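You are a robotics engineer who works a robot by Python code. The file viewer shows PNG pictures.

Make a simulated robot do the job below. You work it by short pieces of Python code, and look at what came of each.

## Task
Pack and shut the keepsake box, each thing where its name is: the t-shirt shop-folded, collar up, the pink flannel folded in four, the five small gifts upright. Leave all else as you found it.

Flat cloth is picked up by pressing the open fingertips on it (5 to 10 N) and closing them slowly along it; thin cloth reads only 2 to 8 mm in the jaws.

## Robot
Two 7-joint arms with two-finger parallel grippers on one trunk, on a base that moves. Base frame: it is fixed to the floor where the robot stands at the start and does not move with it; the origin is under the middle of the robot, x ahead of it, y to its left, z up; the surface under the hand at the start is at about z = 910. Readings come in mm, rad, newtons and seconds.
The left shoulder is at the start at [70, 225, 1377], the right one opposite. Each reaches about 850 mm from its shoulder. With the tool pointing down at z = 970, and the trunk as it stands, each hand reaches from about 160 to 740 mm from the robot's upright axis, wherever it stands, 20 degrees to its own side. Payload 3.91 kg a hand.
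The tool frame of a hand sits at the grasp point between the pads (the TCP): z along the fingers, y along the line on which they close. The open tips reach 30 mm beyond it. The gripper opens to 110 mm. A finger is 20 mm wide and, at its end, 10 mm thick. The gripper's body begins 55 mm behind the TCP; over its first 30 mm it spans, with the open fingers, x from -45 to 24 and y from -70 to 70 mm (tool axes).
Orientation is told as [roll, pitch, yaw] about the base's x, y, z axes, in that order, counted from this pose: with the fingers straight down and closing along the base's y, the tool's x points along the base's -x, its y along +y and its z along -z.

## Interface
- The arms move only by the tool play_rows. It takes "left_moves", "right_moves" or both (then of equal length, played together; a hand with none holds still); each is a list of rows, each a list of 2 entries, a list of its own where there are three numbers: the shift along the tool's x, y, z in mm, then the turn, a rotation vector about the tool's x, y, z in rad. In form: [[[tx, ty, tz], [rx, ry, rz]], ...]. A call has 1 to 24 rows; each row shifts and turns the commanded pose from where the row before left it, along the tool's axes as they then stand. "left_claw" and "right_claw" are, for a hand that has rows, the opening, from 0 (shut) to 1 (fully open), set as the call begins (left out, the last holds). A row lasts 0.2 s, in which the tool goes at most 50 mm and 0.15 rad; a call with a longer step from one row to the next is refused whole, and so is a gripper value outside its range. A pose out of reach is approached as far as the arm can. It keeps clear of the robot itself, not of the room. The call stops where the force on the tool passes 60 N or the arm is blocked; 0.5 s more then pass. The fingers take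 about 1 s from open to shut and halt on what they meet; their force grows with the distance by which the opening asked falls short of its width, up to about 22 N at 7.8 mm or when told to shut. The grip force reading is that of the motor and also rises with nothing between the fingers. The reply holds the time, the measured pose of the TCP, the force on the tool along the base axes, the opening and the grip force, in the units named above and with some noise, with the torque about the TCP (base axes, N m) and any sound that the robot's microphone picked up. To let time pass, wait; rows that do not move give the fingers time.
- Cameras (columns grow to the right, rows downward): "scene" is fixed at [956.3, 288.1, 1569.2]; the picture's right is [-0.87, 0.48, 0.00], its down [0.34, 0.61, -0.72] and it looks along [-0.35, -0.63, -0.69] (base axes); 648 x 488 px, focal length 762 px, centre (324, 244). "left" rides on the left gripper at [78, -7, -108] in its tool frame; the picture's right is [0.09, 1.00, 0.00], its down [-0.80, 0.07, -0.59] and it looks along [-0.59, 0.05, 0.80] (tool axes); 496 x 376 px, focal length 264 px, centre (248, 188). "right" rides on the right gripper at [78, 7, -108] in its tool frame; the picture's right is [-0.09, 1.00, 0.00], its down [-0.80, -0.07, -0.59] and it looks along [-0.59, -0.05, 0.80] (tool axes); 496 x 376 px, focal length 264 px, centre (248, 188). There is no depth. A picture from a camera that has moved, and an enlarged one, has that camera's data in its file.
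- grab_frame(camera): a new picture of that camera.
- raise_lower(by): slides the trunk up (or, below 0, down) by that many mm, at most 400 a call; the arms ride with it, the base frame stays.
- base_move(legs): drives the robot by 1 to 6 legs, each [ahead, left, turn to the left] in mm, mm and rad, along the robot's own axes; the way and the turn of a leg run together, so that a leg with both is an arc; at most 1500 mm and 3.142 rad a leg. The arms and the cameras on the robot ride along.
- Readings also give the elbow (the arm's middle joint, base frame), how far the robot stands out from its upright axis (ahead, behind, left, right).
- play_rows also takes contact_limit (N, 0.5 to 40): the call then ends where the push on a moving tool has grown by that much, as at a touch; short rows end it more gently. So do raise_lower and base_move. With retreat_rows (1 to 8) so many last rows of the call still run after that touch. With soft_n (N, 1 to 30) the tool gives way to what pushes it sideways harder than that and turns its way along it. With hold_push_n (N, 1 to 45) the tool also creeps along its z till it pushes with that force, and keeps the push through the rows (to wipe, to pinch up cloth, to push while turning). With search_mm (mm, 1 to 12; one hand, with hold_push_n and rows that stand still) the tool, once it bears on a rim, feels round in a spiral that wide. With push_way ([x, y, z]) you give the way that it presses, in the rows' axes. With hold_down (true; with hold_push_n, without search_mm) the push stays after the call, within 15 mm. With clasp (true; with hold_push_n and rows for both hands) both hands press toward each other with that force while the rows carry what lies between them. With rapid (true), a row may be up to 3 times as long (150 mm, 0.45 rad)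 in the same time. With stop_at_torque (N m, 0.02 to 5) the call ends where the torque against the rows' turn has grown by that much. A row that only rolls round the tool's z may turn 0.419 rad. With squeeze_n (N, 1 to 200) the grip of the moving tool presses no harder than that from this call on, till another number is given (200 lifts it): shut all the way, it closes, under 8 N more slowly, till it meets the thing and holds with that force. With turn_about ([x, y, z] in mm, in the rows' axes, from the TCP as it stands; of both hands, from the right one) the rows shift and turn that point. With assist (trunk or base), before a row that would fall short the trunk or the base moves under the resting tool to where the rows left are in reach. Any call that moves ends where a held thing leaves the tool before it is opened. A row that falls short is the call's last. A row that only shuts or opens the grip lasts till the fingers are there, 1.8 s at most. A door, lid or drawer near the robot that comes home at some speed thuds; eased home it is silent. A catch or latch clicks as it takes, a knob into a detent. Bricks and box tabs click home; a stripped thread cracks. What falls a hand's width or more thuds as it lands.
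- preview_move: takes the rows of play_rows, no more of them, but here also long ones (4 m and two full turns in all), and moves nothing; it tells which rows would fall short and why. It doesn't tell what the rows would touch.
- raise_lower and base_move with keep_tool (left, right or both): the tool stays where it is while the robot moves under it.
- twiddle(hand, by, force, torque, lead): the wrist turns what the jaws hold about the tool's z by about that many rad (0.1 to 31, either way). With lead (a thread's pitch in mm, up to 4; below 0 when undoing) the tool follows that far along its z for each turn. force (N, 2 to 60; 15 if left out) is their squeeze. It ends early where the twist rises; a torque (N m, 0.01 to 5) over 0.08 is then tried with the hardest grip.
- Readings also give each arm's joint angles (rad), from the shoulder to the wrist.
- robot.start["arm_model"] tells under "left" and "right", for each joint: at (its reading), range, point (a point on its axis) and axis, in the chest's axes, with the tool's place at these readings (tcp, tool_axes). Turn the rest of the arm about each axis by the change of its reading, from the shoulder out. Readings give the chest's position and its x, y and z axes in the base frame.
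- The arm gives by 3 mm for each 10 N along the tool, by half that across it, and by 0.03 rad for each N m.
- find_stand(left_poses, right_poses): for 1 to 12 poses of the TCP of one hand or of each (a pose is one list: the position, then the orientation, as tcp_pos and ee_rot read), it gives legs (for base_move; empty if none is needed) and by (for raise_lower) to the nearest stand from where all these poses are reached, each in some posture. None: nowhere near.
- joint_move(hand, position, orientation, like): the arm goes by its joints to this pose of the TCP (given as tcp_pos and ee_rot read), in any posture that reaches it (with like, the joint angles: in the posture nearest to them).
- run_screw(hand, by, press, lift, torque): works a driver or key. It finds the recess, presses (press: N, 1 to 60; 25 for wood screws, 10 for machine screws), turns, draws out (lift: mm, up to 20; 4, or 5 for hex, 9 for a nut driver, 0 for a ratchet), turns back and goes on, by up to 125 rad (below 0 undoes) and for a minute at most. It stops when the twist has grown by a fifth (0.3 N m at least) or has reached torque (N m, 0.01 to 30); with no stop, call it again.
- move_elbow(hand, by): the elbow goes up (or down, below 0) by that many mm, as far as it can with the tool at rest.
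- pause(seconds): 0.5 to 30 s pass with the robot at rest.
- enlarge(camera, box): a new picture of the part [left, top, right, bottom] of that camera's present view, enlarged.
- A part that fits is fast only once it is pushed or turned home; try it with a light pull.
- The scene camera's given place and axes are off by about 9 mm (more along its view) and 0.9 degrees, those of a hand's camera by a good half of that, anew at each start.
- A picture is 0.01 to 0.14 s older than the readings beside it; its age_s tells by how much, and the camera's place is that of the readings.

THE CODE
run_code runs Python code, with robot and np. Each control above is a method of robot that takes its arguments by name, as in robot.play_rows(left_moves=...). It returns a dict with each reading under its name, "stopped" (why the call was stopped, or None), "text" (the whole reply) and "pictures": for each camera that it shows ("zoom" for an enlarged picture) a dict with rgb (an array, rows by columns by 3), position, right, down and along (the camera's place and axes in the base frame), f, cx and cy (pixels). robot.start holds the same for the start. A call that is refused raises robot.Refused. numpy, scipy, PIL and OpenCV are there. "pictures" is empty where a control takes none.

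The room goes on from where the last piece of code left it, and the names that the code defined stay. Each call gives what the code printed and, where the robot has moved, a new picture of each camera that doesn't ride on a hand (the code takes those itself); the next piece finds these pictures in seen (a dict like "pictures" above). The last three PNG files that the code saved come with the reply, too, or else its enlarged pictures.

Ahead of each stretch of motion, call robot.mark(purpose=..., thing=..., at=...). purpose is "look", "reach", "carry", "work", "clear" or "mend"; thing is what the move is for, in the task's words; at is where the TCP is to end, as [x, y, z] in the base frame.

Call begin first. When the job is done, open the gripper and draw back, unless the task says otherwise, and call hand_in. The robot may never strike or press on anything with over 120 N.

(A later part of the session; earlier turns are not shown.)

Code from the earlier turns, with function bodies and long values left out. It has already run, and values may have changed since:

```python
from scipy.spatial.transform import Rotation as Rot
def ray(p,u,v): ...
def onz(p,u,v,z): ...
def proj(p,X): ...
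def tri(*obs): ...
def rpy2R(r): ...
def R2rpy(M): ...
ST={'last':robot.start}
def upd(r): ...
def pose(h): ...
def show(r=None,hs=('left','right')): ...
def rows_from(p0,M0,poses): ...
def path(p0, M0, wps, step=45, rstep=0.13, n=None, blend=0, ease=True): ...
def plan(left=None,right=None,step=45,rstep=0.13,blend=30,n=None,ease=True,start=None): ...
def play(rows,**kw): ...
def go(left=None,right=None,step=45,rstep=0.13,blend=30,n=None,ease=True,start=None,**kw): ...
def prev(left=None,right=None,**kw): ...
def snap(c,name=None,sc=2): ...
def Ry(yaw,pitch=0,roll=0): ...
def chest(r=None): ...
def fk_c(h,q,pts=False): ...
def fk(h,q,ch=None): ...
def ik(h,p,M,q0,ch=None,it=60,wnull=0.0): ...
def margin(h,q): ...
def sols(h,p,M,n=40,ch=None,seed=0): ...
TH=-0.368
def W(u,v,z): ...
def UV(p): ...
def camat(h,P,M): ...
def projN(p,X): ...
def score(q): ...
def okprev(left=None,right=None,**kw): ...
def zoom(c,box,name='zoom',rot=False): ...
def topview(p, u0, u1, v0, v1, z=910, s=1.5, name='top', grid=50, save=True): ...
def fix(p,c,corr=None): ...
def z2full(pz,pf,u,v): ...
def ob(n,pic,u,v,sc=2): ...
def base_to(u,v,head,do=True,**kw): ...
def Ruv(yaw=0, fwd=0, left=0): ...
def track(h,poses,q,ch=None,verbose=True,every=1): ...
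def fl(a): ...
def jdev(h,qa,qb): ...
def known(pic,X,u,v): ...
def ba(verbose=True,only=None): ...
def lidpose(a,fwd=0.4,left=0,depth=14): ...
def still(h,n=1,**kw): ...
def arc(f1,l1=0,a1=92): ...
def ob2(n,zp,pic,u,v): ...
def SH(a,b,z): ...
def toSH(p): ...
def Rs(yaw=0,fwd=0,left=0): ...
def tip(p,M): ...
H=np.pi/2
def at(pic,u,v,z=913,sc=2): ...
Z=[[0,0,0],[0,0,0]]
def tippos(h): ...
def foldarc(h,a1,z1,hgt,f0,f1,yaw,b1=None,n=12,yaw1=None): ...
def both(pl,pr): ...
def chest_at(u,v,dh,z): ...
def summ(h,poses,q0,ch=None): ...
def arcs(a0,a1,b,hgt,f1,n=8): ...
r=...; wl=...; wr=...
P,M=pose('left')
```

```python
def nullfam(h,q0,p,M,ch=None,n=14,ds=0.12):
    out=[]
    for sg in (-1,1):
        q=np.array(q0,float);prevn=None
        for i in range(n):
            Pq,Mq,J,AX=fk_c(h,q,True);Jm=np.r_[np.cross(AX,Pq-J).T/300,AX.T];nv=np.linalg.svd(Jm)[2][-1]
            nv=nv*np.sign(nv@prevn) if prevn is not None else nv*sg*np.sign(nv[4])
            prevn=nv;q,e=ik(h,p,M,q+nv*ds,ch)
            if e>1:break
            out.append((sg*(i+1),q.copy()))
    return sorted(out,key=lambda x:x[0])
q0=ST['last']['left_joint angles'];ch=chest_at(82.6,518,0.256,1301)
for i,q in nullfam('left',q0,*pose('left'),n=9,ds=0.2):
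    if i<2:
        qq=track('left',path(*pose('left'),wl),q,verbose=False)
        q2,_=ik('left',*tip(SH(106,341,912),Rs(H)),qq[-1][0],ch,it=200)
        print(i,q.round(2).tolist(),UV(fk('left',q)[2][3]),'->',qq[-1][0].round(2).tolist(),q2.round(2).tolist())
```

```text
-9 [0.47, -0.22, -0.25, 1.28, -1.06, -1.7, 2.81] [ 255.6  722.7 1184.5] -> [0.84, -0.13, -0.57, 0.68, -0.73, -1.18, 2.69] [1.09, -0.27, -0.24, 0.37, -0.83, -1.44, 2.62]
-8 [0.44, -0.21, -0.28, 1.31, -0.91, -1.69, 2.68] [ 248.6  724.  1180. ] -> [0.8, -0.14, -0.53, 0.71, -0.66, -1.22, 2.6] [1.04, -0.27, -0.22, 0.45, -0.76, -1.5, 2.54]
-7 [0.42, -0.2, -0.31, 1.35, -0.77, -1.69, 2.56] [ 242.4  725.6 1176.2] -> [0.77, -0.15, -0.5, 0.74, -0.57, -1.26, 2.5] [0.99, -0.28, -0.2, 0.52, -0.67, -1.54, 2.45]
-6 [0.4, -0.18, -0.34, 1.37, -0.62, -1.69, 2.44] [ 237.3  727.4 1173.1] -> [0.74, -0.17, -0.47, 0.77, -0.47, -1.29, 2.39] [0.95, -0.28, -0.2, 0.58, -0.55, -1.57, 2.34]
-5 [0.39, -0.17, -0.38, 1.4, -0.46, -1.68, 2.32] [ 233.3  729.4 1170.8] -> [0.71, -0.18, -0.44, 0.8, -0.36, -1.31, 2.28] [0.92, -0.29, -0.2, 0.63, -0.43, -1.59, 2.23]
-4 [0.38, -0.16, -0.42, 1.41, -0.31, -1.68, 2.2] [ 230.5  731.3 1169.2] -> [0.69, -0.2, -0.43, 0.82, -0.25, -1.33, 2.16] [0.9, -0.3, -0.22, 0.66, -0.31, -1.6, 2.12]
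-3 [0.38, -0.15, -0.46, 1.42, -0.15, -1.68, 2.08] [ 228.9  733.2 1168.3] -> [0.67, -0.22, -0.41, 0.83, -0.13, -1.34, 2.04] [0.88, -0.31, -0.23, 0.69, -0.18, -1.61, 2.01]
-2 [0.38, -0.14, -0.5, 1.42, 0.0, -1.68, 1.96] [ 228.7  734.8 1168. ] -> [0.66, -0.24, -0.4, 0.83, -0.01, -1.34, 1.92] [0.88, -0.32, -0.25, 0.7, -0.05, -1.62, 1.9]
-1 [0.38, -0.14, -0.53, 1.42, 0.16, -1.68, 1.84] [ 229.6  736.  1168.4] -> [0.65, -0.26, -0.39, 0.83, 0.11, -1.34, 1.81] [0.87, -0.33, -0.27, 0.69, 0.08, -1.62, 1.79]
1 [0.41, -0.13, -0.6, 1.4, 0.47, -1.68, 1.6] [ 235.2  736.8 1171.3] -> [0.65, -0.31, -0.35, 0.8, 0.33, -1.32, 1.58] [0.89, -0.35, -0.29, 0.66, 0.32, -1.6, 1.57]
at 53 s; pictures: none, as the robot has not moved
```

```python
P,M=pose('left')
for dz,pre in [(135,-45),(170,-45),(200,-45)]:
    up=np.array([0,0,dz])
    w=[(P+[0,0,dz+pre],Rs(H,0.3))]+[(p+up,m) for p,m in [tip(SH(106,341,968),Rs(H,0.1)),tip(SH(106,341,912),Rs(H))]+arcs(106,25,341,25,0.5,5)]
    print(dz,end=' ');prev(left=w,blend=0)
    ps=path(P,M,w,blend=0);o=track('left',ps,ST['last']['left_joint angles'],verbose=False);print([q[[0,1,5]].round(2).tolist() for q,e in o])
```

```text
135 left hand would fall short: row 5, 6 (row 5: the arm would meet the robot's body; short by 23.0 mm and 0.052 rad; another posture of the arm reaches the last pose; with assist the robot looks for a place from which the rows are in reach)
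[[0.4, -0.11, -1.71], [0.42, -0.08, -1.76], [0.48, -0.1, -1.8], [0.62, -0.2, -1.79], [0.8, -0.29, -1.74], [0.84, -0.32, -1.66], [0.75, -0.29, -1.66], [0.59, -0.21, -1.68], [0.46, -0.1, -1.64], [0.36, -0.0, -1.54], [0.32, 0.04, -1.47]]
170 left hand would fall short: row 6 (row 6: the arm would meet the robot's body; short by 26.0 mm and 0.07 rad; another posture of the arm reaches the last pose; with assist the robot looks for a place from which the rows are in reach)
[[0.41, -0.12, -1.72], [0.44, -0.09, -1.79], [0.49, -0.07, -1.86], [0.59, -0.15, -1.88], [0.75, -0.25, -1.84], [0.85, -0.31, -1.77], [0.81, -0.31, -1.74], [0.66, -0.23, -1.76], [0.52, -0.12, -1.74], [0.41, -0.0, -1.64], [0.37, 0.05, -1.56]]
200 left hand would fall short: row 7 (row 7: the arm would meet the robot's body; short by 24.0 mm and 0.052 rad; another posture of the arm reaches the last pose; with assist the robot looks for a place from which the rows are in reach)
[[0.41, -0.12, -1.72], [0.44, -0.1, -1.8], [0.49, -0.08, -1.88], [0.55, -0.08, -1.95], [0.67, -0.18, -1.94], [0.83, -0.27, -1.9], [0.88, -0.31, -1.83], [0.83, -0.3, -1.81], [0.69, -0.22, -1.83], [0.56, -0.11, -1.81], [0.46, -0.0, -1.71], [0.42, 0.05, -1.64]]
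at 53 s; pictures: scene
```

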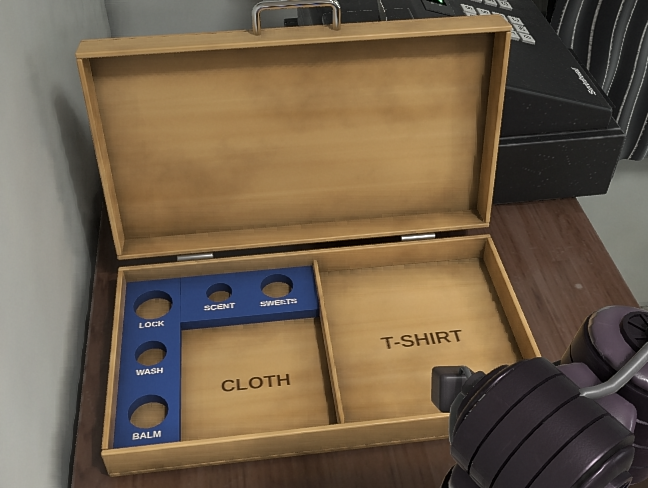

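```python
print('machine',[UV(at('l14',*q,912)) for q in [(218,297),(436,350)]],[UV(at('l14',*q,1034)) for q in [(8,470),(285,530)]])
for dz,lf in [(135,-0.1),(150,-0.1),(150,-0.14)]:
    up=np.array([0,0,dz])
    w=[(P+[0,0,dz-45],Rs(H,0.2,lf))]+[(p+up,m) for p,m in [tip(SH(104,340,968),Rs(H,0.1,lf)),tip(SH(104,340,912),Rs(H,0,lf)),tip(SH(80,340,940),Rs(H,0.1,lf)),tip(SH(20,340,922),Rs(H,0.5,0))]]
    print(dz,lf,end=' ');prev(left=w,blend=0,step=25)
print(UV(Rs(H,0,-0.1)[:,2]*100))
```

```text
machine [array([750.6, 731. , 912. ]), array([629. , 728.6, 912. ])] [array([ 761.4,  743.7, 1034. ]), array([ 655.5,  737. , 1034. ])]
135 -0.1 left hand would fall short: row 8, 9, 10 (row 8: the arm would meet the robot's body; short by 24.0 mm and 0.017 rad; another posture of the arm reaches the last pose; with assist the robot looks for a place from which the rows are in reach)
150 -0.1 left hand would fall short: row 8, 9, 10, 11 (row 8: the arm would meet the robot's body; short by 12.0 mm and 0.017 rad; another posture of the arm reaches the last pose; with assist the robot looks for a place from which the rows are in reach)
150 -0.14 left hand would fall short: row 8, 9, 10, 11 (row 8: the arm would meet the robot's body; short by 17.0 mm and 0.017 rad; another posture of the arm reaches the last pose; with assist the robot looks for a place from which the rows are in reach)
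[  1.3  -9.9 -99.5]
at 53 s; pictures: scene
```

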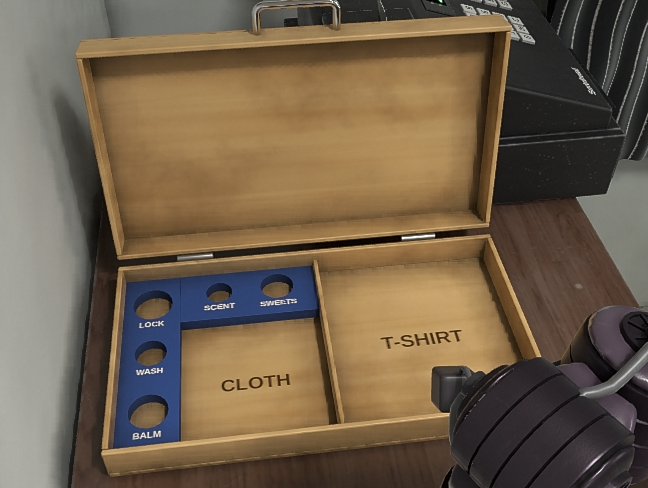

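```python
Pr,Mr=pose('right')
pr=[(Pr+W(0,-40,0)*min(i+1,3),Mr) for i in range(6)];pl=[(P+W(25,0,0)*max(0,i-2),M) for i in range(6)]
print('right away',robot.preview_move(**both(pl,pr))['text'])
def emu(h,w,u,v,dh,z):
    # targets as they would stand to the chest from another stand, laid back on the present chest
    c1,C1=chest_at(u,v,dh,z);x,y,hd=ST['last']['robot x, y, heading'];b=UV([x,y,0]);c0,C0=chest_at(b[0],b[1],hd-TH,ST['last']['chest position'][2])
    T=C0@C1.T;return [(c0+T@(p-c1),T@m) for p,m in w]
for st in [(84,497,0.2,1285),(84,490,0.17,1280),(84,480,0.2,1280)]:
    wl_=emu('left',[(P+[0,0,-45],M),tip(SH(104,340,968),Rs(H,0.1)),tip(SH(104,340,912),Rs(H)),tip(SH(80,340,940),Rs(H,0.1)),tip(SH(20,340,922),Rs(H,0.5,0))],*st)
    wr_=emu('right',[(Pr+[0,0,-45],Mr),tip(SH(184,104,968),Rs(H,0.1)),tip(SH(184,104,912),Rs(H)),tip(SH(80,104,1000),Rs(H,0.2)),tip(SH(-35,104,922),Rs(H,0.5,0))],*st)
    pl=[];pr=[];a=pose('left');b=pose('right')
    for x,y in zip(wl_,wr_):
        pl+=path(*a,[x],n=4,ease=False);pr+=path(*b,[y],n=4,ease=False);a,b=x,y
    print(st,robot.preview_move(**both(pl,pr))['text'])
```

```text
right away left hand would fall short: row 4, 5, 6 (row 4: the arm would meet the robot's body; short by 16.0 mm and 0.0 rad; another posture of the arm reaches the last pose; with assist the robot looks for a place from which the rows are in reach)
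(84, 497, 0.2, 1285) every row is in reach
(84, 490, 0.17, 1280) every row is in reach
(84, 480, 0.2, 1280) every row is in reach
at 53 s; pictures: scene
```

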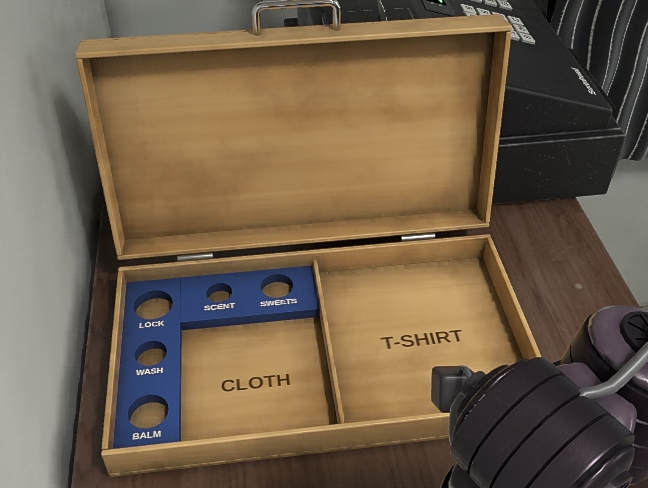

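```python
robot.mark(purpose='reach',thing='the t-shirt (far sleeve and hem corner)',at=fl(SH(184,104,1000)))
r=base_to(85,488,TH+0.185,keep_tool='both');show()
if not r['stopped']:
    wr=[tip(SH(178,105,968),Rs(H,0.33))];wl=[tip(SH(102,340,968),Rs(H,0.3))]
    if okprev(left=wl,right=wr):
        go(left=wl,right=wr,step=35);
        r=upd(robot.raise_lower(by=-152,keep_tool='both'));show()
        snap('left','l15');snap('right','r15')
```

```text
leg [-4.285190938548964, -29.911634637300597, -0.071]
base uv [ 86.5 487.9   0. ] 0.178
t 55.0 stopped: None base [256.2, 424.1, -0.19] trunk [-931.0, 9.0]
  left [790.4, 387.6, 1050.1] [-0.152, 0.003, 1.332] F [0.0, 0.7, -0.7] gap 24.0 gf 0.0 q [0.318, -0.04, -0.463, 1.552, 0.323, -1.717, 1.662] el [470.0, 591.0, 1157.0]
  right [795.4, 140.5, 1049.8] [-0.145, -0.007, 1.33] F [0.4, -2.4, 1.1] gap 24.0 gf 0.0 q [0.4, -0.047, 0.003, 1.429, -0.419, -1.689, -1.091] el [417.0, 179.0, 1168.0]
every row is in reach
t 59.8 stopped: None base [256.2, 424.0, -0.19] trunk [-779.0, 161.0]
  left [872.7, 366.8, 997.4] [-0.293, 0.002, 1.332] F [1.2, 1.8, 0.7] gap 24.0 gf 0.1 q [0.585, -0.096, -0.403, 1.431, 0.26, -1.73, 1.679] el [535.0, 563.0, 1048.0]
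  right [890.4, 121.3, 997.0] [-0.332, 0.0, 1.328] F [-0.2, 1.0, -0.2] gap 24.0 gf 0.1 q [0.696, -0.014, -0.044, 1.25, -0.387, -1.614, -1.086] el [487.0, 157.0, 1069.0]
at 60 s; pictures: scene, l15.png, r15.png
```

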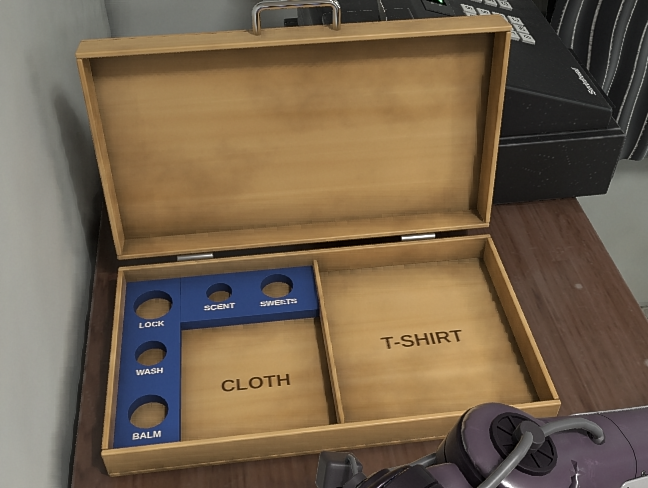

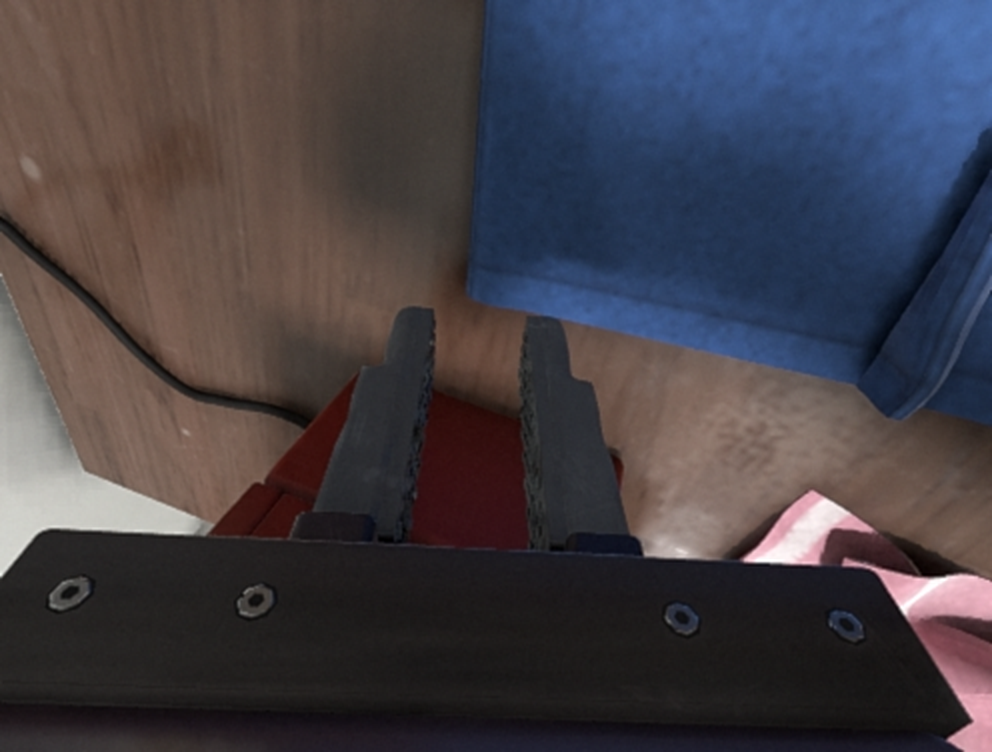

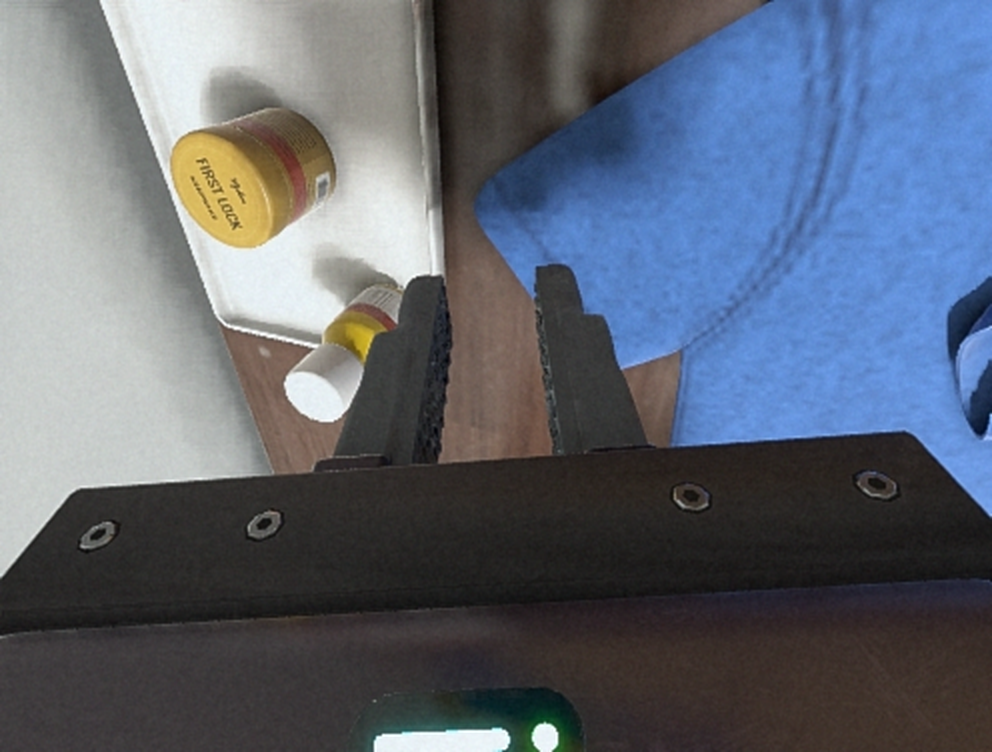

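```python
print('hem',[toSH(at('l15',*q)) for q in [(469,298),(487,0),(858,385)]],'curl',[toSH(at('l15',*q,925)) for q in [(900,418),(935,395)]])
print('sleeve',[toSH(at('r15',*q)) for q in [(474,205),(490,235),(622,368),(683,350),(770,0)]])
def Rq(dy,fwd=0,yaw=H): return Rot.from_euler('z',dy).as_matrix()@Rs(yaw,fwd)
def foldarc2(p0,a1,b1,z1,hgt,f1,dy0=0,dy1=0,n=16,yaw=H):
    a0,b0,z0=p0;out=[]
    for t in np.linspace(0,1,n+1)[1:]:
        s=(1-np.cos(np.pi*t))/2*0.6+0.4*t
        out.append(tip(SH(a0+(a1-a0)*s,b0+(b1-b0)*s,z0+(z1-z0)*t+hgt*np.sin(np.pi*t)),Rq(dy0+(dy1-dy0)*s,f1*t**1.3,yaw)))
    return out
wr=[tip(SH(174,118,921),Rq(0.53))];wl=[tip(SH(106,341,921),Rs(H))]
pr=path(*pose('right'),wr,n=5)+foldarc2((165,113,912),-25,113,928,78,0.72,0.53,-0.53)
pl=path(*pose('left'),wl,n=5)+foldarc2((96,341,912),10,341,926,32,0.72)
print(robot.preview_move(**both(pl,pr))['text'])
print(summ('right',pr,ST['last']['right_joint angles']),summ('left',pl,ST['last']['left_joint angles']))
track('right',pr,ST['last']['right_joint angles'],every=5);
```

```text
hem [array([123.3, 357.2, 913. ]), array([123.9, 260.8, 913. ]), array([-19.4, 357. , 913. ])] curl [array([-30.2, 358.8, 925. ]), array([-34.7, 347.7, 925. ])]
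sleeve [array([205.9,  97. , 913. ]), array([200.8, 108.4, 913. ]), array([148.6, 163.4, 913. ]), array([126. , 151.6, 913. ]), array([117.1,  41.9, 913. ])]
right hand would fall short: row 20, 21 (row 20: the arm would meet the robot's body; short by 17.0 mm and 0.07 rad; another posture of the arm reaches the last pose; with assist the robot looks for a place from which the rows are in reach)
err 0 marg 0.09 q4min 0.58 q6min -1.92 q2min -0.18 elz 998 err 0 marg 0.20 q4min 0.97 q6min -1.81 q2min -0.20 elz 1002
[787.6 435.1 991.2] [0.74, -0.02, -0.02, 1.16, -0.42, -1.61, -1.14] m 0.38 e 0.0 el [ 406.3  326.  1077.8]
[776.  439.5 958.2] [0.92, -0.05, 0.07, 0.78, -0.6, -1.7, -1.42] m 0.3 e 0.1 el [ 438.7  337.4 1120.3]
[ 713.4  430.7 1019.5] [0.61, -0.18, 0.16, 1.47, -0.62, -1.92, -1.17] m 0.09 e 0.0 el [ 367.3  362.7 1054.4]
[ 629.8  424.3 1015. ] [0.25, 0.02, -0.15, 1.96, -0.55, -1.84, -0.6] m 0.17 e 0.0 el [ 285.9  294.7 1000.1]
[575.6 424.2 950.6] [0.33, 0.56, -0.79, 2.03, -0.5, -1.74, 0.29] m 0.27 e 0.1 el [ 318.2  153.6 1043.2]
at 60 s; pictures: scene
```

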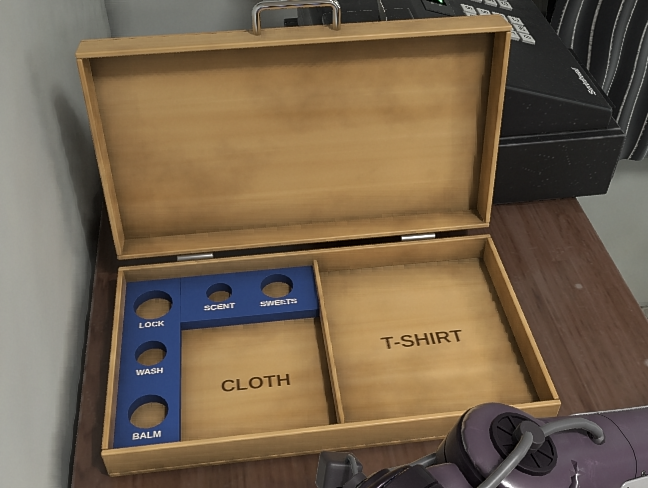

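```python
def Rq(dy,fwd=0,yaw=H): return Rs(yaw+dy,fwd)
pr=path(*pose('right'),wr,n=5)+foldarc2((165,113,912),-25,113,928,78,0.72,0.53,-0.4)
t=robot.preview_move(**both(pl,pr))['text'];print(t)
def pinch(hs,shift=9,push=7,npress=5):
    r=upd(robot.play_rows(**{h+'_moves':[Z]*npress for h in hs},hold_push_n=push));show(hs=hs)
    rows=lambda s:[Z]+[[[0,s/5,0],[0,0,0]]]*5+[Z]
    sh=shift if isinstance(shift,dict) else {h:shift for h in hs}
    r=upd(robot.play_rows(**{h+'_moves':rows(sh[h]) for h in hs},hold_push_n=push,squeeze_n=21,**{h+'_claw':0 for h in hs}));show(hs=hs);return r
if 'short' not in t:
    robot.mark(purpose='reach',thing='the t-shirt (far sleeve and hem corner)',at=fl(wr[0][0]-[0,0,8]))
    wr=[tip(SH(174,118,919),Rq(0.53))];wl=[tip(SH(106,341,919),Rs(H))]
    go(left=wl,right=wr,step=25,rstep=0.11);show()
    snap('left','l16');snap('right','r16')
```

```text
every row is in reach
t 62.3 stopped: None base [256.2, 424.0, -0.19] trunk [-779.0, 161.0]
  left [886.8, 365.1, 947.6] [-0.009, -0.004, 1.328] F [0.7, 0.3, 0.3] gap 24.0 gf 0.0 q [0.754, -0.194, -0.278, 1.009, 0.227, -1.773, 1.627] el [564.0, 530.0, 1085.0]
  right [898.3, 131.5, 948.0] [0.002, -0.002, 1.862] F [-1.1, 2.7, -0.9] gap 24.0 gf 0.0 q [0.997, -0.037, 0.017, 0.634, -0.555, -1.635, -1.473] el [542.0, 152.0, 1140.0]
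at 62 s; pictures: scene, l16.png, r16.png
```

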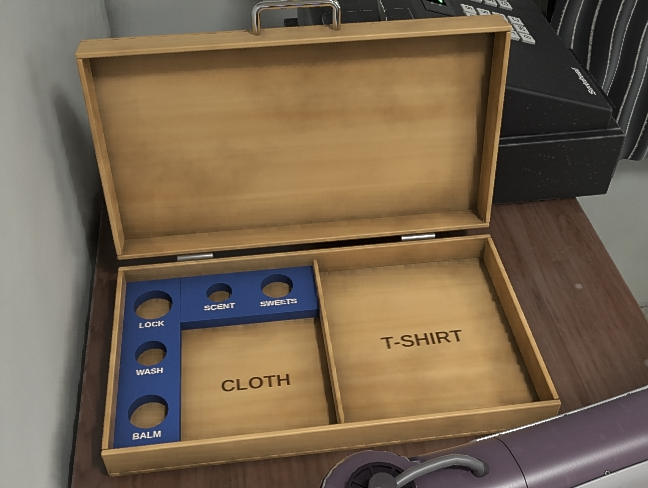

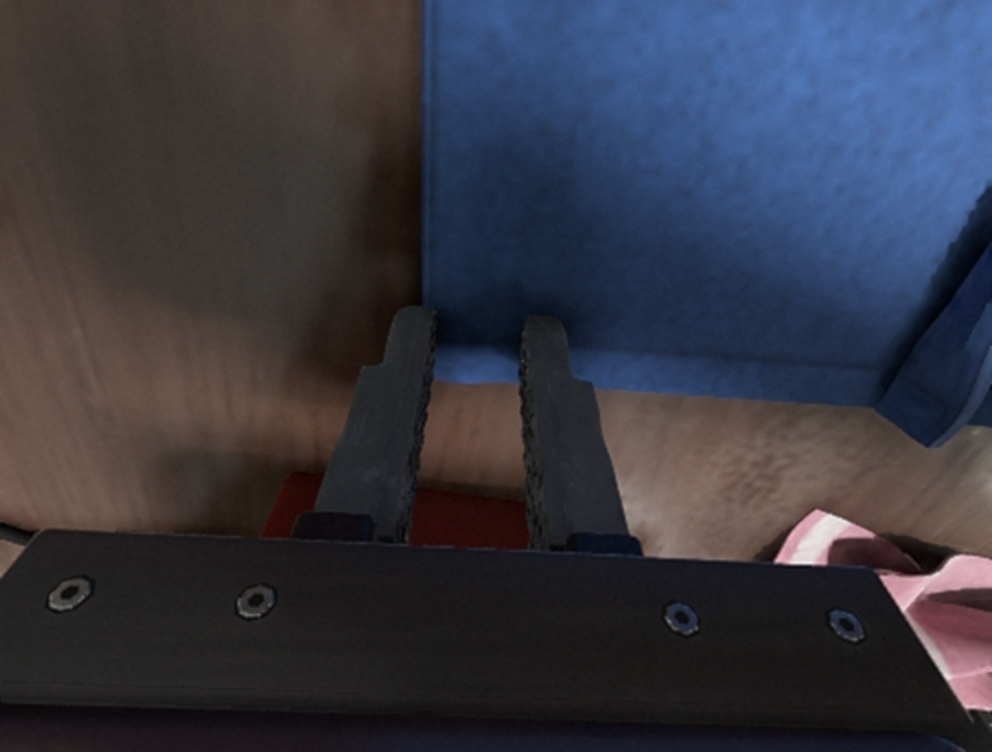

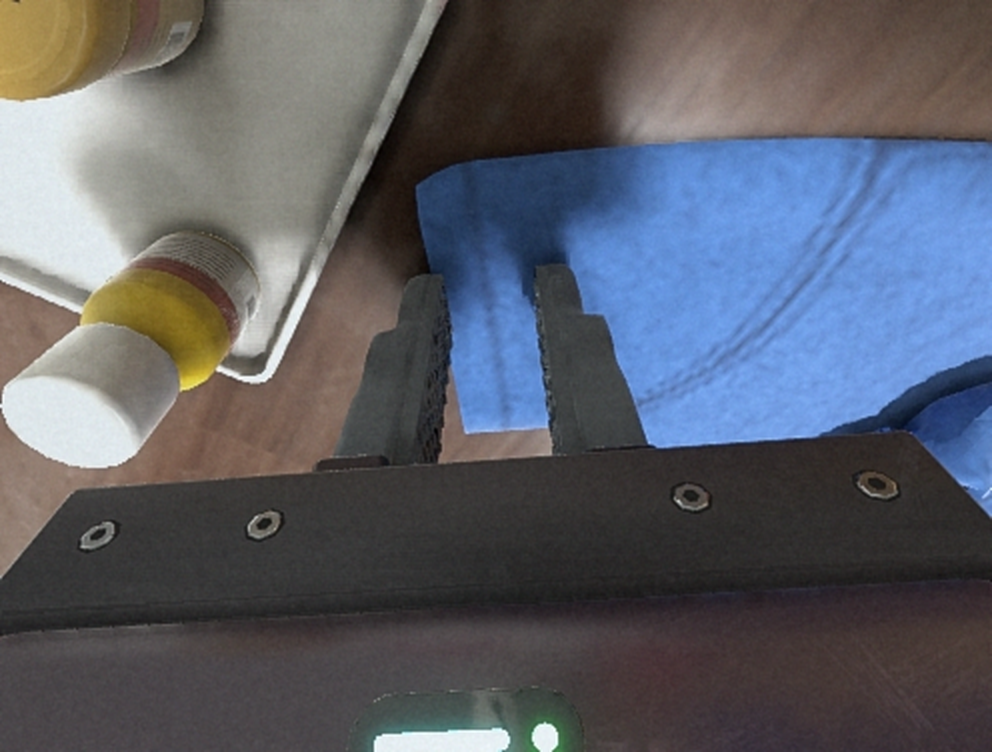

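```python
def pinch(hs,shift=9,push=7,npress=5,pre=None):
    r=upd(robot.play_rows(**{h+'_moves':[[list(pre[h]) if pre else [0,0,0],[0,0,0]]]+[Z]*(npress-1) for h in hs},hold_push_n=push));show(hs=hs)
    rows=lambda s:[Z]+[[[0,s/5,0],[0,0,0]]]*5+[Z]
    sh=shift if isinstance(shift,dict) else {h:shift for h in hs}
    r=upd(robot.play_rows(**{h+'_moves':rows(sh[h]) for h in hs},hold_push_n=push,squeeze_n=21,**{h+'_claw':0 for h in hs}));show(hs=hs);return r
robot.mark(purpose='work',thing='the t-shirt (pinch)',at=fl(SH(164,113,942)))
pinch(['left','right'],shift=11,pre={'left':[0,2.5,0],'right':[0,3,0]})
print(toSH(tippos('left')),toSH(tippos('right')))
snap('left','l17');snap('right','r17');
```

```text
t 63.5 stopped: None base [256.2, 424.0, -0.19] trunk [-779.0, 161.0]
  left [884.3, 366.2, 942.6] [-0.01, -0.004, 1.328] F [0.9, 1.1, 7.8] gap 24.0 gf 0.1 q [0.747, -0.194, -0.278, 1.002, 0.229, -1.759, 1.623] el [563.0, 531.0, 1084.0]
  right [895.1, 131.3, 942.2] [-0.005, 0.002, 1.86] F [2.1, -0.1, 7.0] gap 24.0 gf 0.1 q [0.983, -0.031, 0.009, 0.637, -0.557, -1.618, -1.47] el [539.0, 150.9, 1137.0]
t 67.3 stopped: None base [256.2, 424.0, -0.19] trunk [-779.0, 161.0]
  left [874.6, 368.0, 942.8] [-0.011, -0.007, 1.327] F [2.9, 0.3, 6.5] gap 2.2 gf 22.1 q [0.705, -0.182, -0.3, 1.072, 0.237, -1.787, 1.625] el [556.0, 535.0, 1075.0]
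  right [885.8, 128.5, 942.4] [-0.004, 0.0, 1.859] F [3.0, 1.0, 7.5] gap 3.5 gf 22.0 q [0.93, -0.035, 0.044, 0.726, -0.597, -1.667, -1.45] el [531.0, 153.0, 1123.0]
[ 95.1 341.4 912.8] [162.8 111.3 912.4]
at 67 s; pictures: scene, l17.png, r17.png
```

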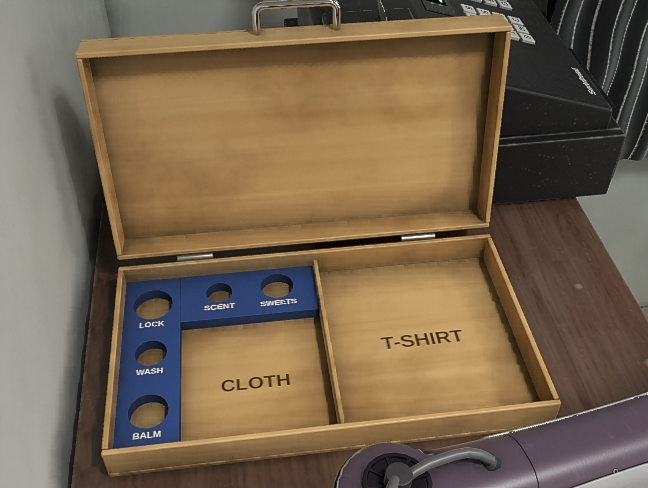

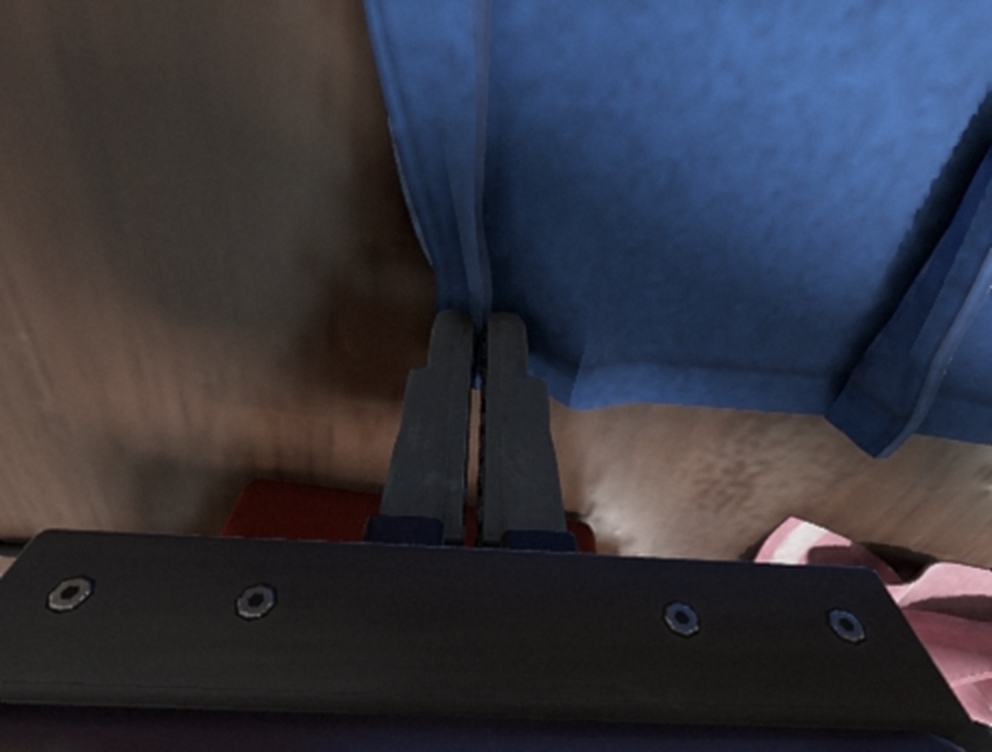

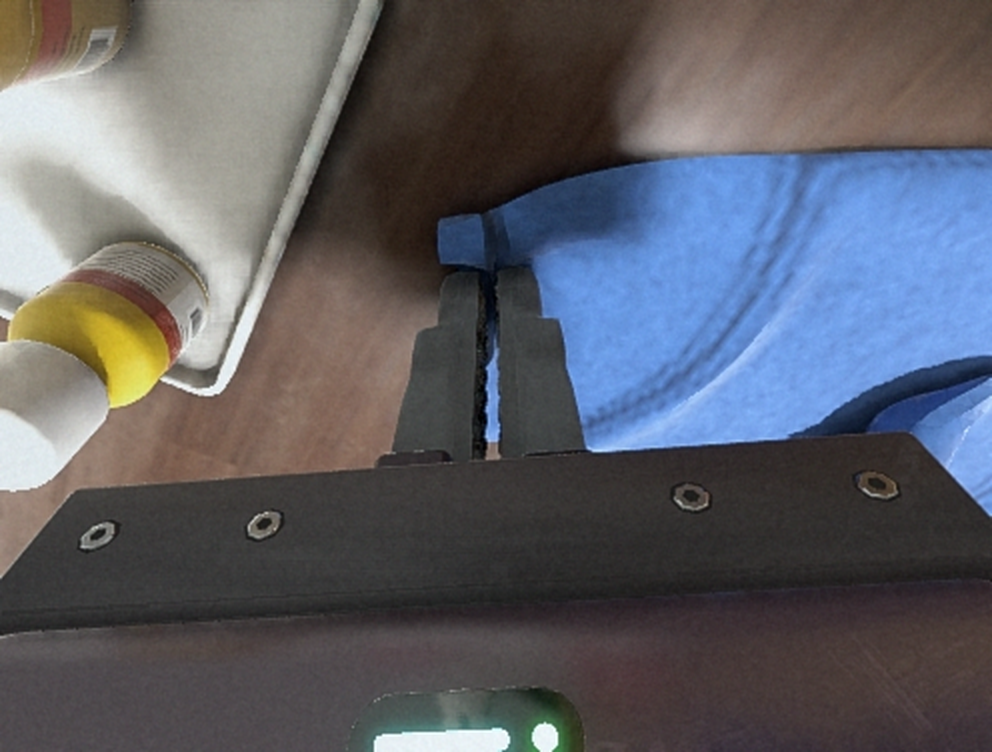

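```python
pr=foldarc2(toSH(tippos('right')),-28,111,934,78,0.72,0.53,-0.4);pl=foldarc2(toSH(tippos('left')),10,341,928,32,0.72)
rows=both(pl,pr);t=robot.preview_move(**rows)['text'];print(t)
if 'short' not in t:
    robot.mark(purpose='work',thing='the t-shirt (fold the far side in)',at=fl(pr[-1][0]))
    r=play(rows);show();print(toSH(tippos('left')),toSH(tippos('right')))
    snap('left','l18');snap('right','r18')
```

```text
every row is in reach
t 71.7 stopped: None base [256.2, 424.0, -0.19] trunk [-779.0, 161.0]
  left [771.6, 393.5, 946.4] [-0.712, 0.002, 1.328] F [-0.8, 2.1, 1.3] gap 2.2 gf 21.1 q [0.199, 0.342, -0.792, 1.958, 0.478, -1.307, 1.901] el [451.0, 705.0, 1005.0]
  right [680.0, 177.3, 952.7] [-0.677, -0.253, 1.028] F [1.4, 1.0, 0.6] gap 3.2 gf 22.5 q [-0.017, 0.679, -0.508, 2.224, -0.202, -1.29, -0.126] el [261.0, 10.0, 1044.0]
[  8.3 341.4 923.7] [-29.1 109.6 930.1]
at 72 s; pictures: scene, l18.png, r18.png
```

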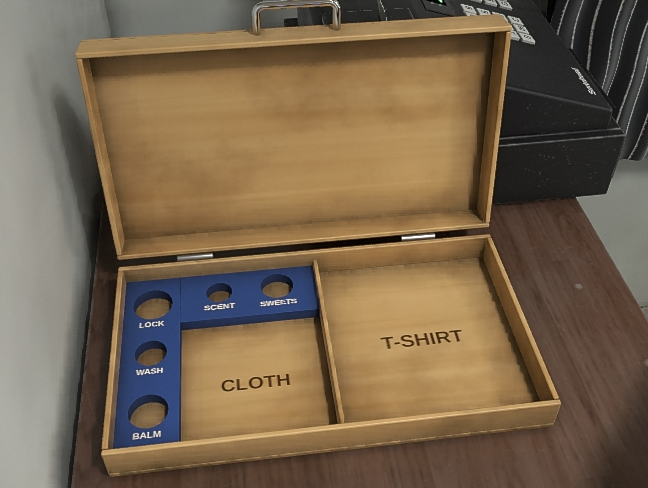

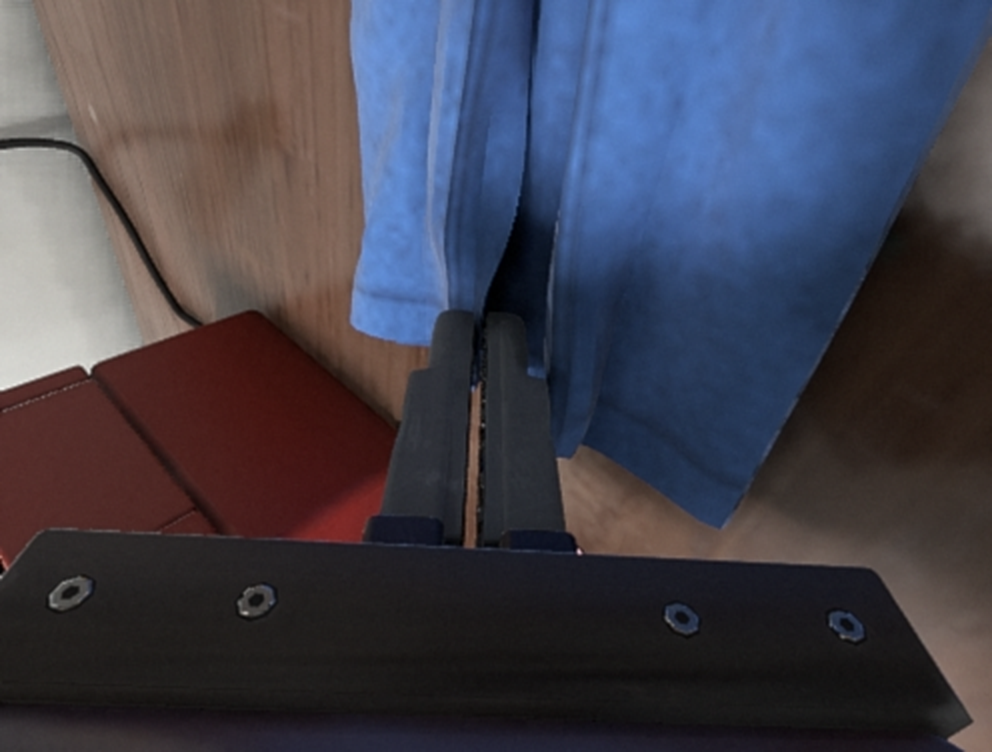

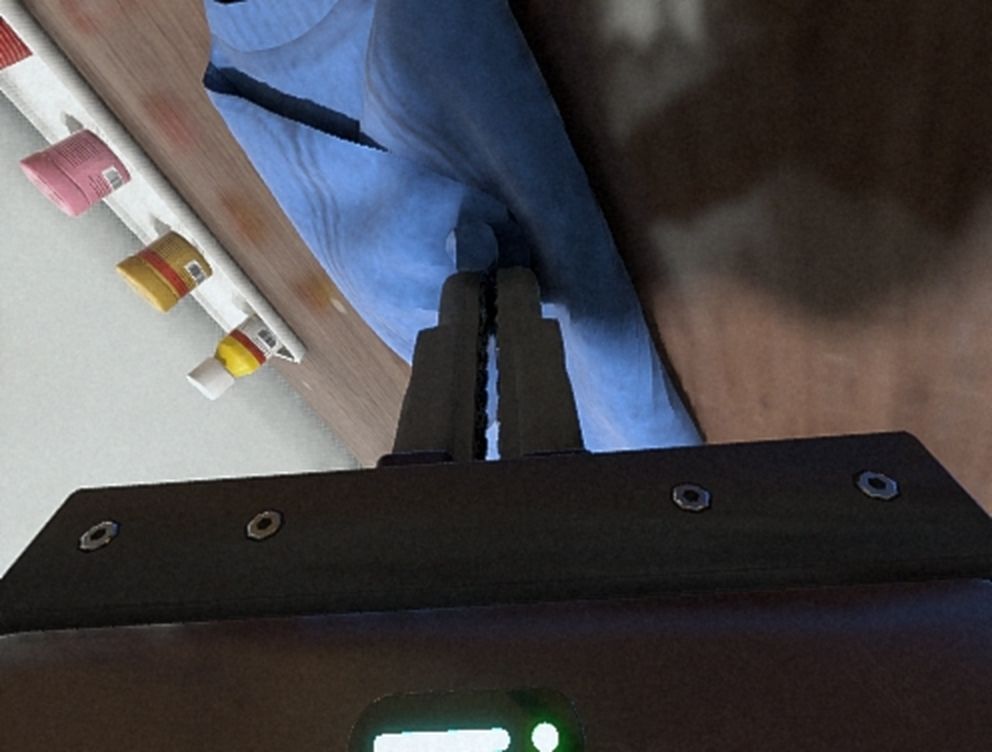

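```python
print('far L',[toSH(at('l18',*q,916)) for q in [(352,0),(362,220),(352,326)]],'near',[toSH(at('l18',*q,914)) for q in [(992,30),(725,528)]])
print('far R',[toSH(at('r18',*q,920)) for q in [(205,80),(270,195),(345,300),(408,362)]],'near',[toSH(at('r18',*q,914)) for q in [(510,0),(610,230),(703,442)]])
zoom('right',[80,0,300,170],'z1');
```

```text
far L [array([ 68. , 265.2, 916. ]), array([ 69.8, 325.3, 916. ]), array([ 80.6, 371.4, 916. ])] near [array([-67.6, 258. , 914. ]), array([-67.9, 363.4, 914. ])]
far R [array([ 66.1,  22.5, 920. ]), array([ 83.4,  63.4, 920. ]), array([ 89.5, 117.3, 920. ]), array([ 74.2, 155.3, 920. ])] near [array([-61.8,  48.2, 914. ]), array([-63.2,  99.8, 914. ]), array([-65.7, 178.5, 914. ])]
z1 (376, 496, 3)
at 72 s; pictures: z1.png
```

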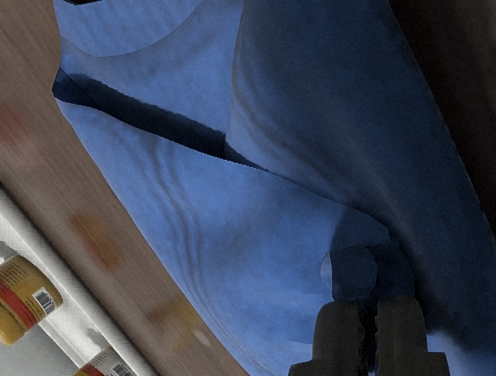

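```python
pl=[tip(SH(a,341,z),Rs(H,f)) for a,z,f in [(6,928,.72),(3,930,.72),(-3,931,.72),(-12,932,.72),(-22,938,.7),(-32,955,.68)]]
pr=[tip(SH(a,110,z),Rq(dy,f)) for a,z,f,dy in [(-31,933,.72,-.4),(-34,935,.72,-.4),(-40,936,.72,-.39),(-48,937,.72,-.37),(-57,943,.7,-.33),(-62,960,.68,-.27)]]
pl2=path(*pl[-1],[tip(W(520,665,1020),Rs(H,0.55)),tip(W(490,730,1050),Ruv(H-0.2,0.5))],n=6,blend=30,ease=False)
pr2=path(*pr[-1],[tip(SH(-45,95,1010),Rs(H,0.6)),tip(SH(15,60,1045),Rs(H,0.45))],n=6,blend=30,ease=False)
rows=both(pl+pl2,pr+pr2);t=robot.preview_move(**rows)['text'];print(t)
if 'short' not in t:
    robot.mark(purpose='clear',thing='the t-shirt (far side)',at=fl(pr2[-1][0]))
    r=play(rows,left_claw=0.17,right_claw=0.17);show()
    snap('left','l19');snap('right','r19')
```

```text
every row is in reach
t 75.2 stopped: None base [256.2, 424.0, -0.19] trunk [-779.0, 161.0]
  left [705.2, 510.7, 1075.7] [-0.496, -0.089, 1.03] F [1.3, 2.0, 0.1] gap 18.2 gf 0.0 q [0.089, 0.314, -0.37, 2.433, 0.569, -1.95, 1.155] el [424.0, 708.0, 999.0]
  right [717.8, 116.0, 1071.1] [-0.452, -0.005, 1.332] F [-0.2, -0.5, 0.6] gap 18.2 gf 0.0 q [0.264, -0.161, 0.124, 2.121, -0.431, -1.939, -1.269] el [385.0, 217.0, 1003.0]
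at 75 s; pictures: scene, l19.png, r19.png
```

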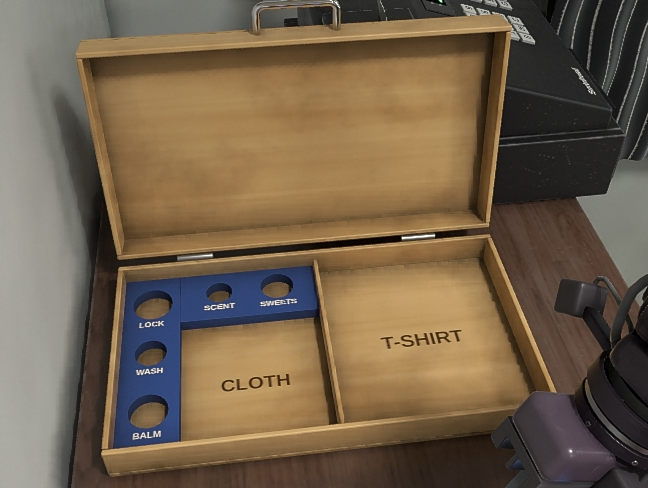

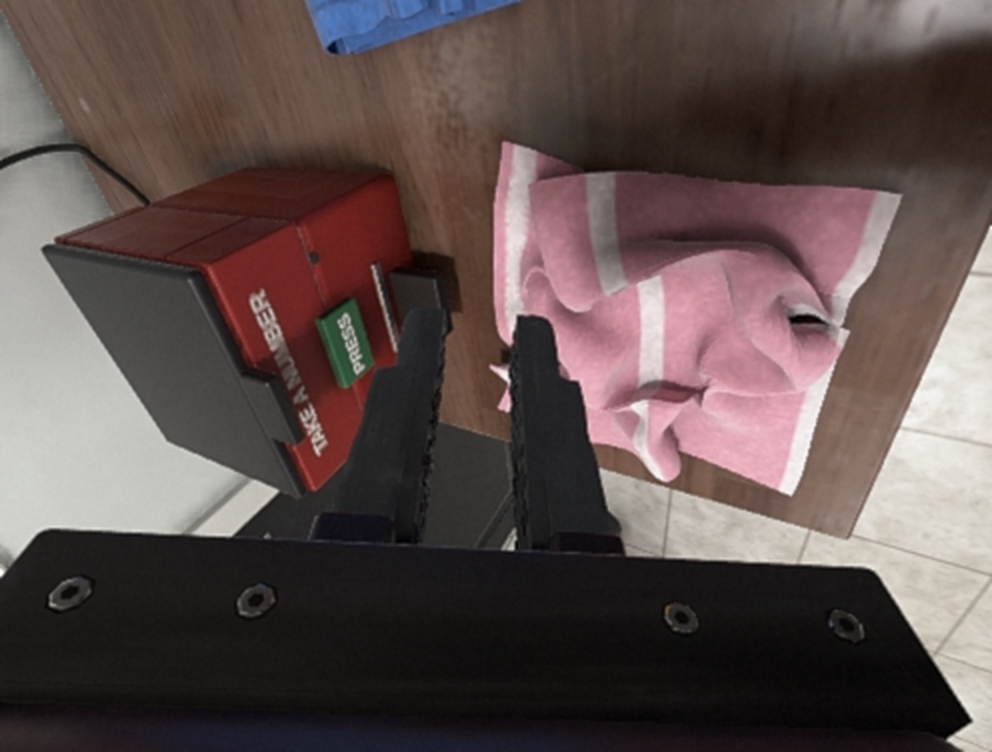

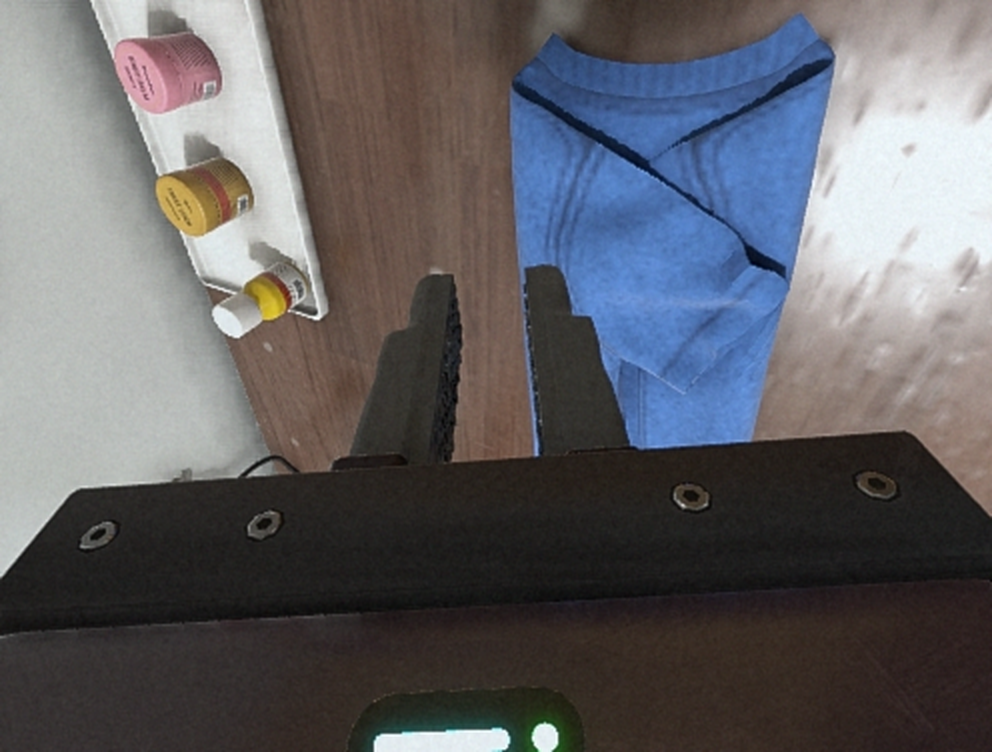

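```python
print('R',[toSH(at('r19',*q,z)) for q,z in [((553,33),913),((801,13),913),((511,85),920),((834,55),917),((520,260),920),((538,450),920),((787,285),920),((751,440),915),((685,393),925)]])
print('L',[toSH(at('l19',*q,z)) for q,z in [((305,0),920),((328,53),920),((520,0),914)]])
print('flannel',[UV(at('l19',*q,914)) for q in [(503,141),(902,194),(791,495),(499,408),(492,366)]],'counter',UV(at('l19',849,539,911)))
zoom('left',[235,55,465,260],'z1');zoom('right',[240,0,430,230],'z2');zoom('left',[140,0,270,60],'z3');
```

```text
R [array([ 46.8,   5.5, 913. ]), array([-45.8,   4.4, 913. ]), array([ 64.6,  23.4, 920. ]), array([-59.1,  17.1, 917. ]), array([ 66.1, 107.7, 920. ]), array([ 62.2, 251.1, 920. ]), array([-63.2, 104.7, 920. ]), array([-65.9, 203. , 915. ]), array([-28.5, 171.5, 925. ])]
L [array([ 61. , 331.8, 920. ]), array([ 57.6, 355.2, 920. ]), array([-51.1, 356.5, 914. ])]
flannel [array([551.2, 709.8, 914. ]), array([385.8, 726.2, 914. ]), array([389. , 893.5, 914. ]), array([574.2, 887.1, 914. ]), array([575.3, 850.9, 914. ])] counter [355.4 918.  911. ]
z1 (376, 496, 3)
z2 (376, 496, 3)
z3 (376, 496, 3)
at 75 s; pictures: z1.png, z2.png, z3.png
```

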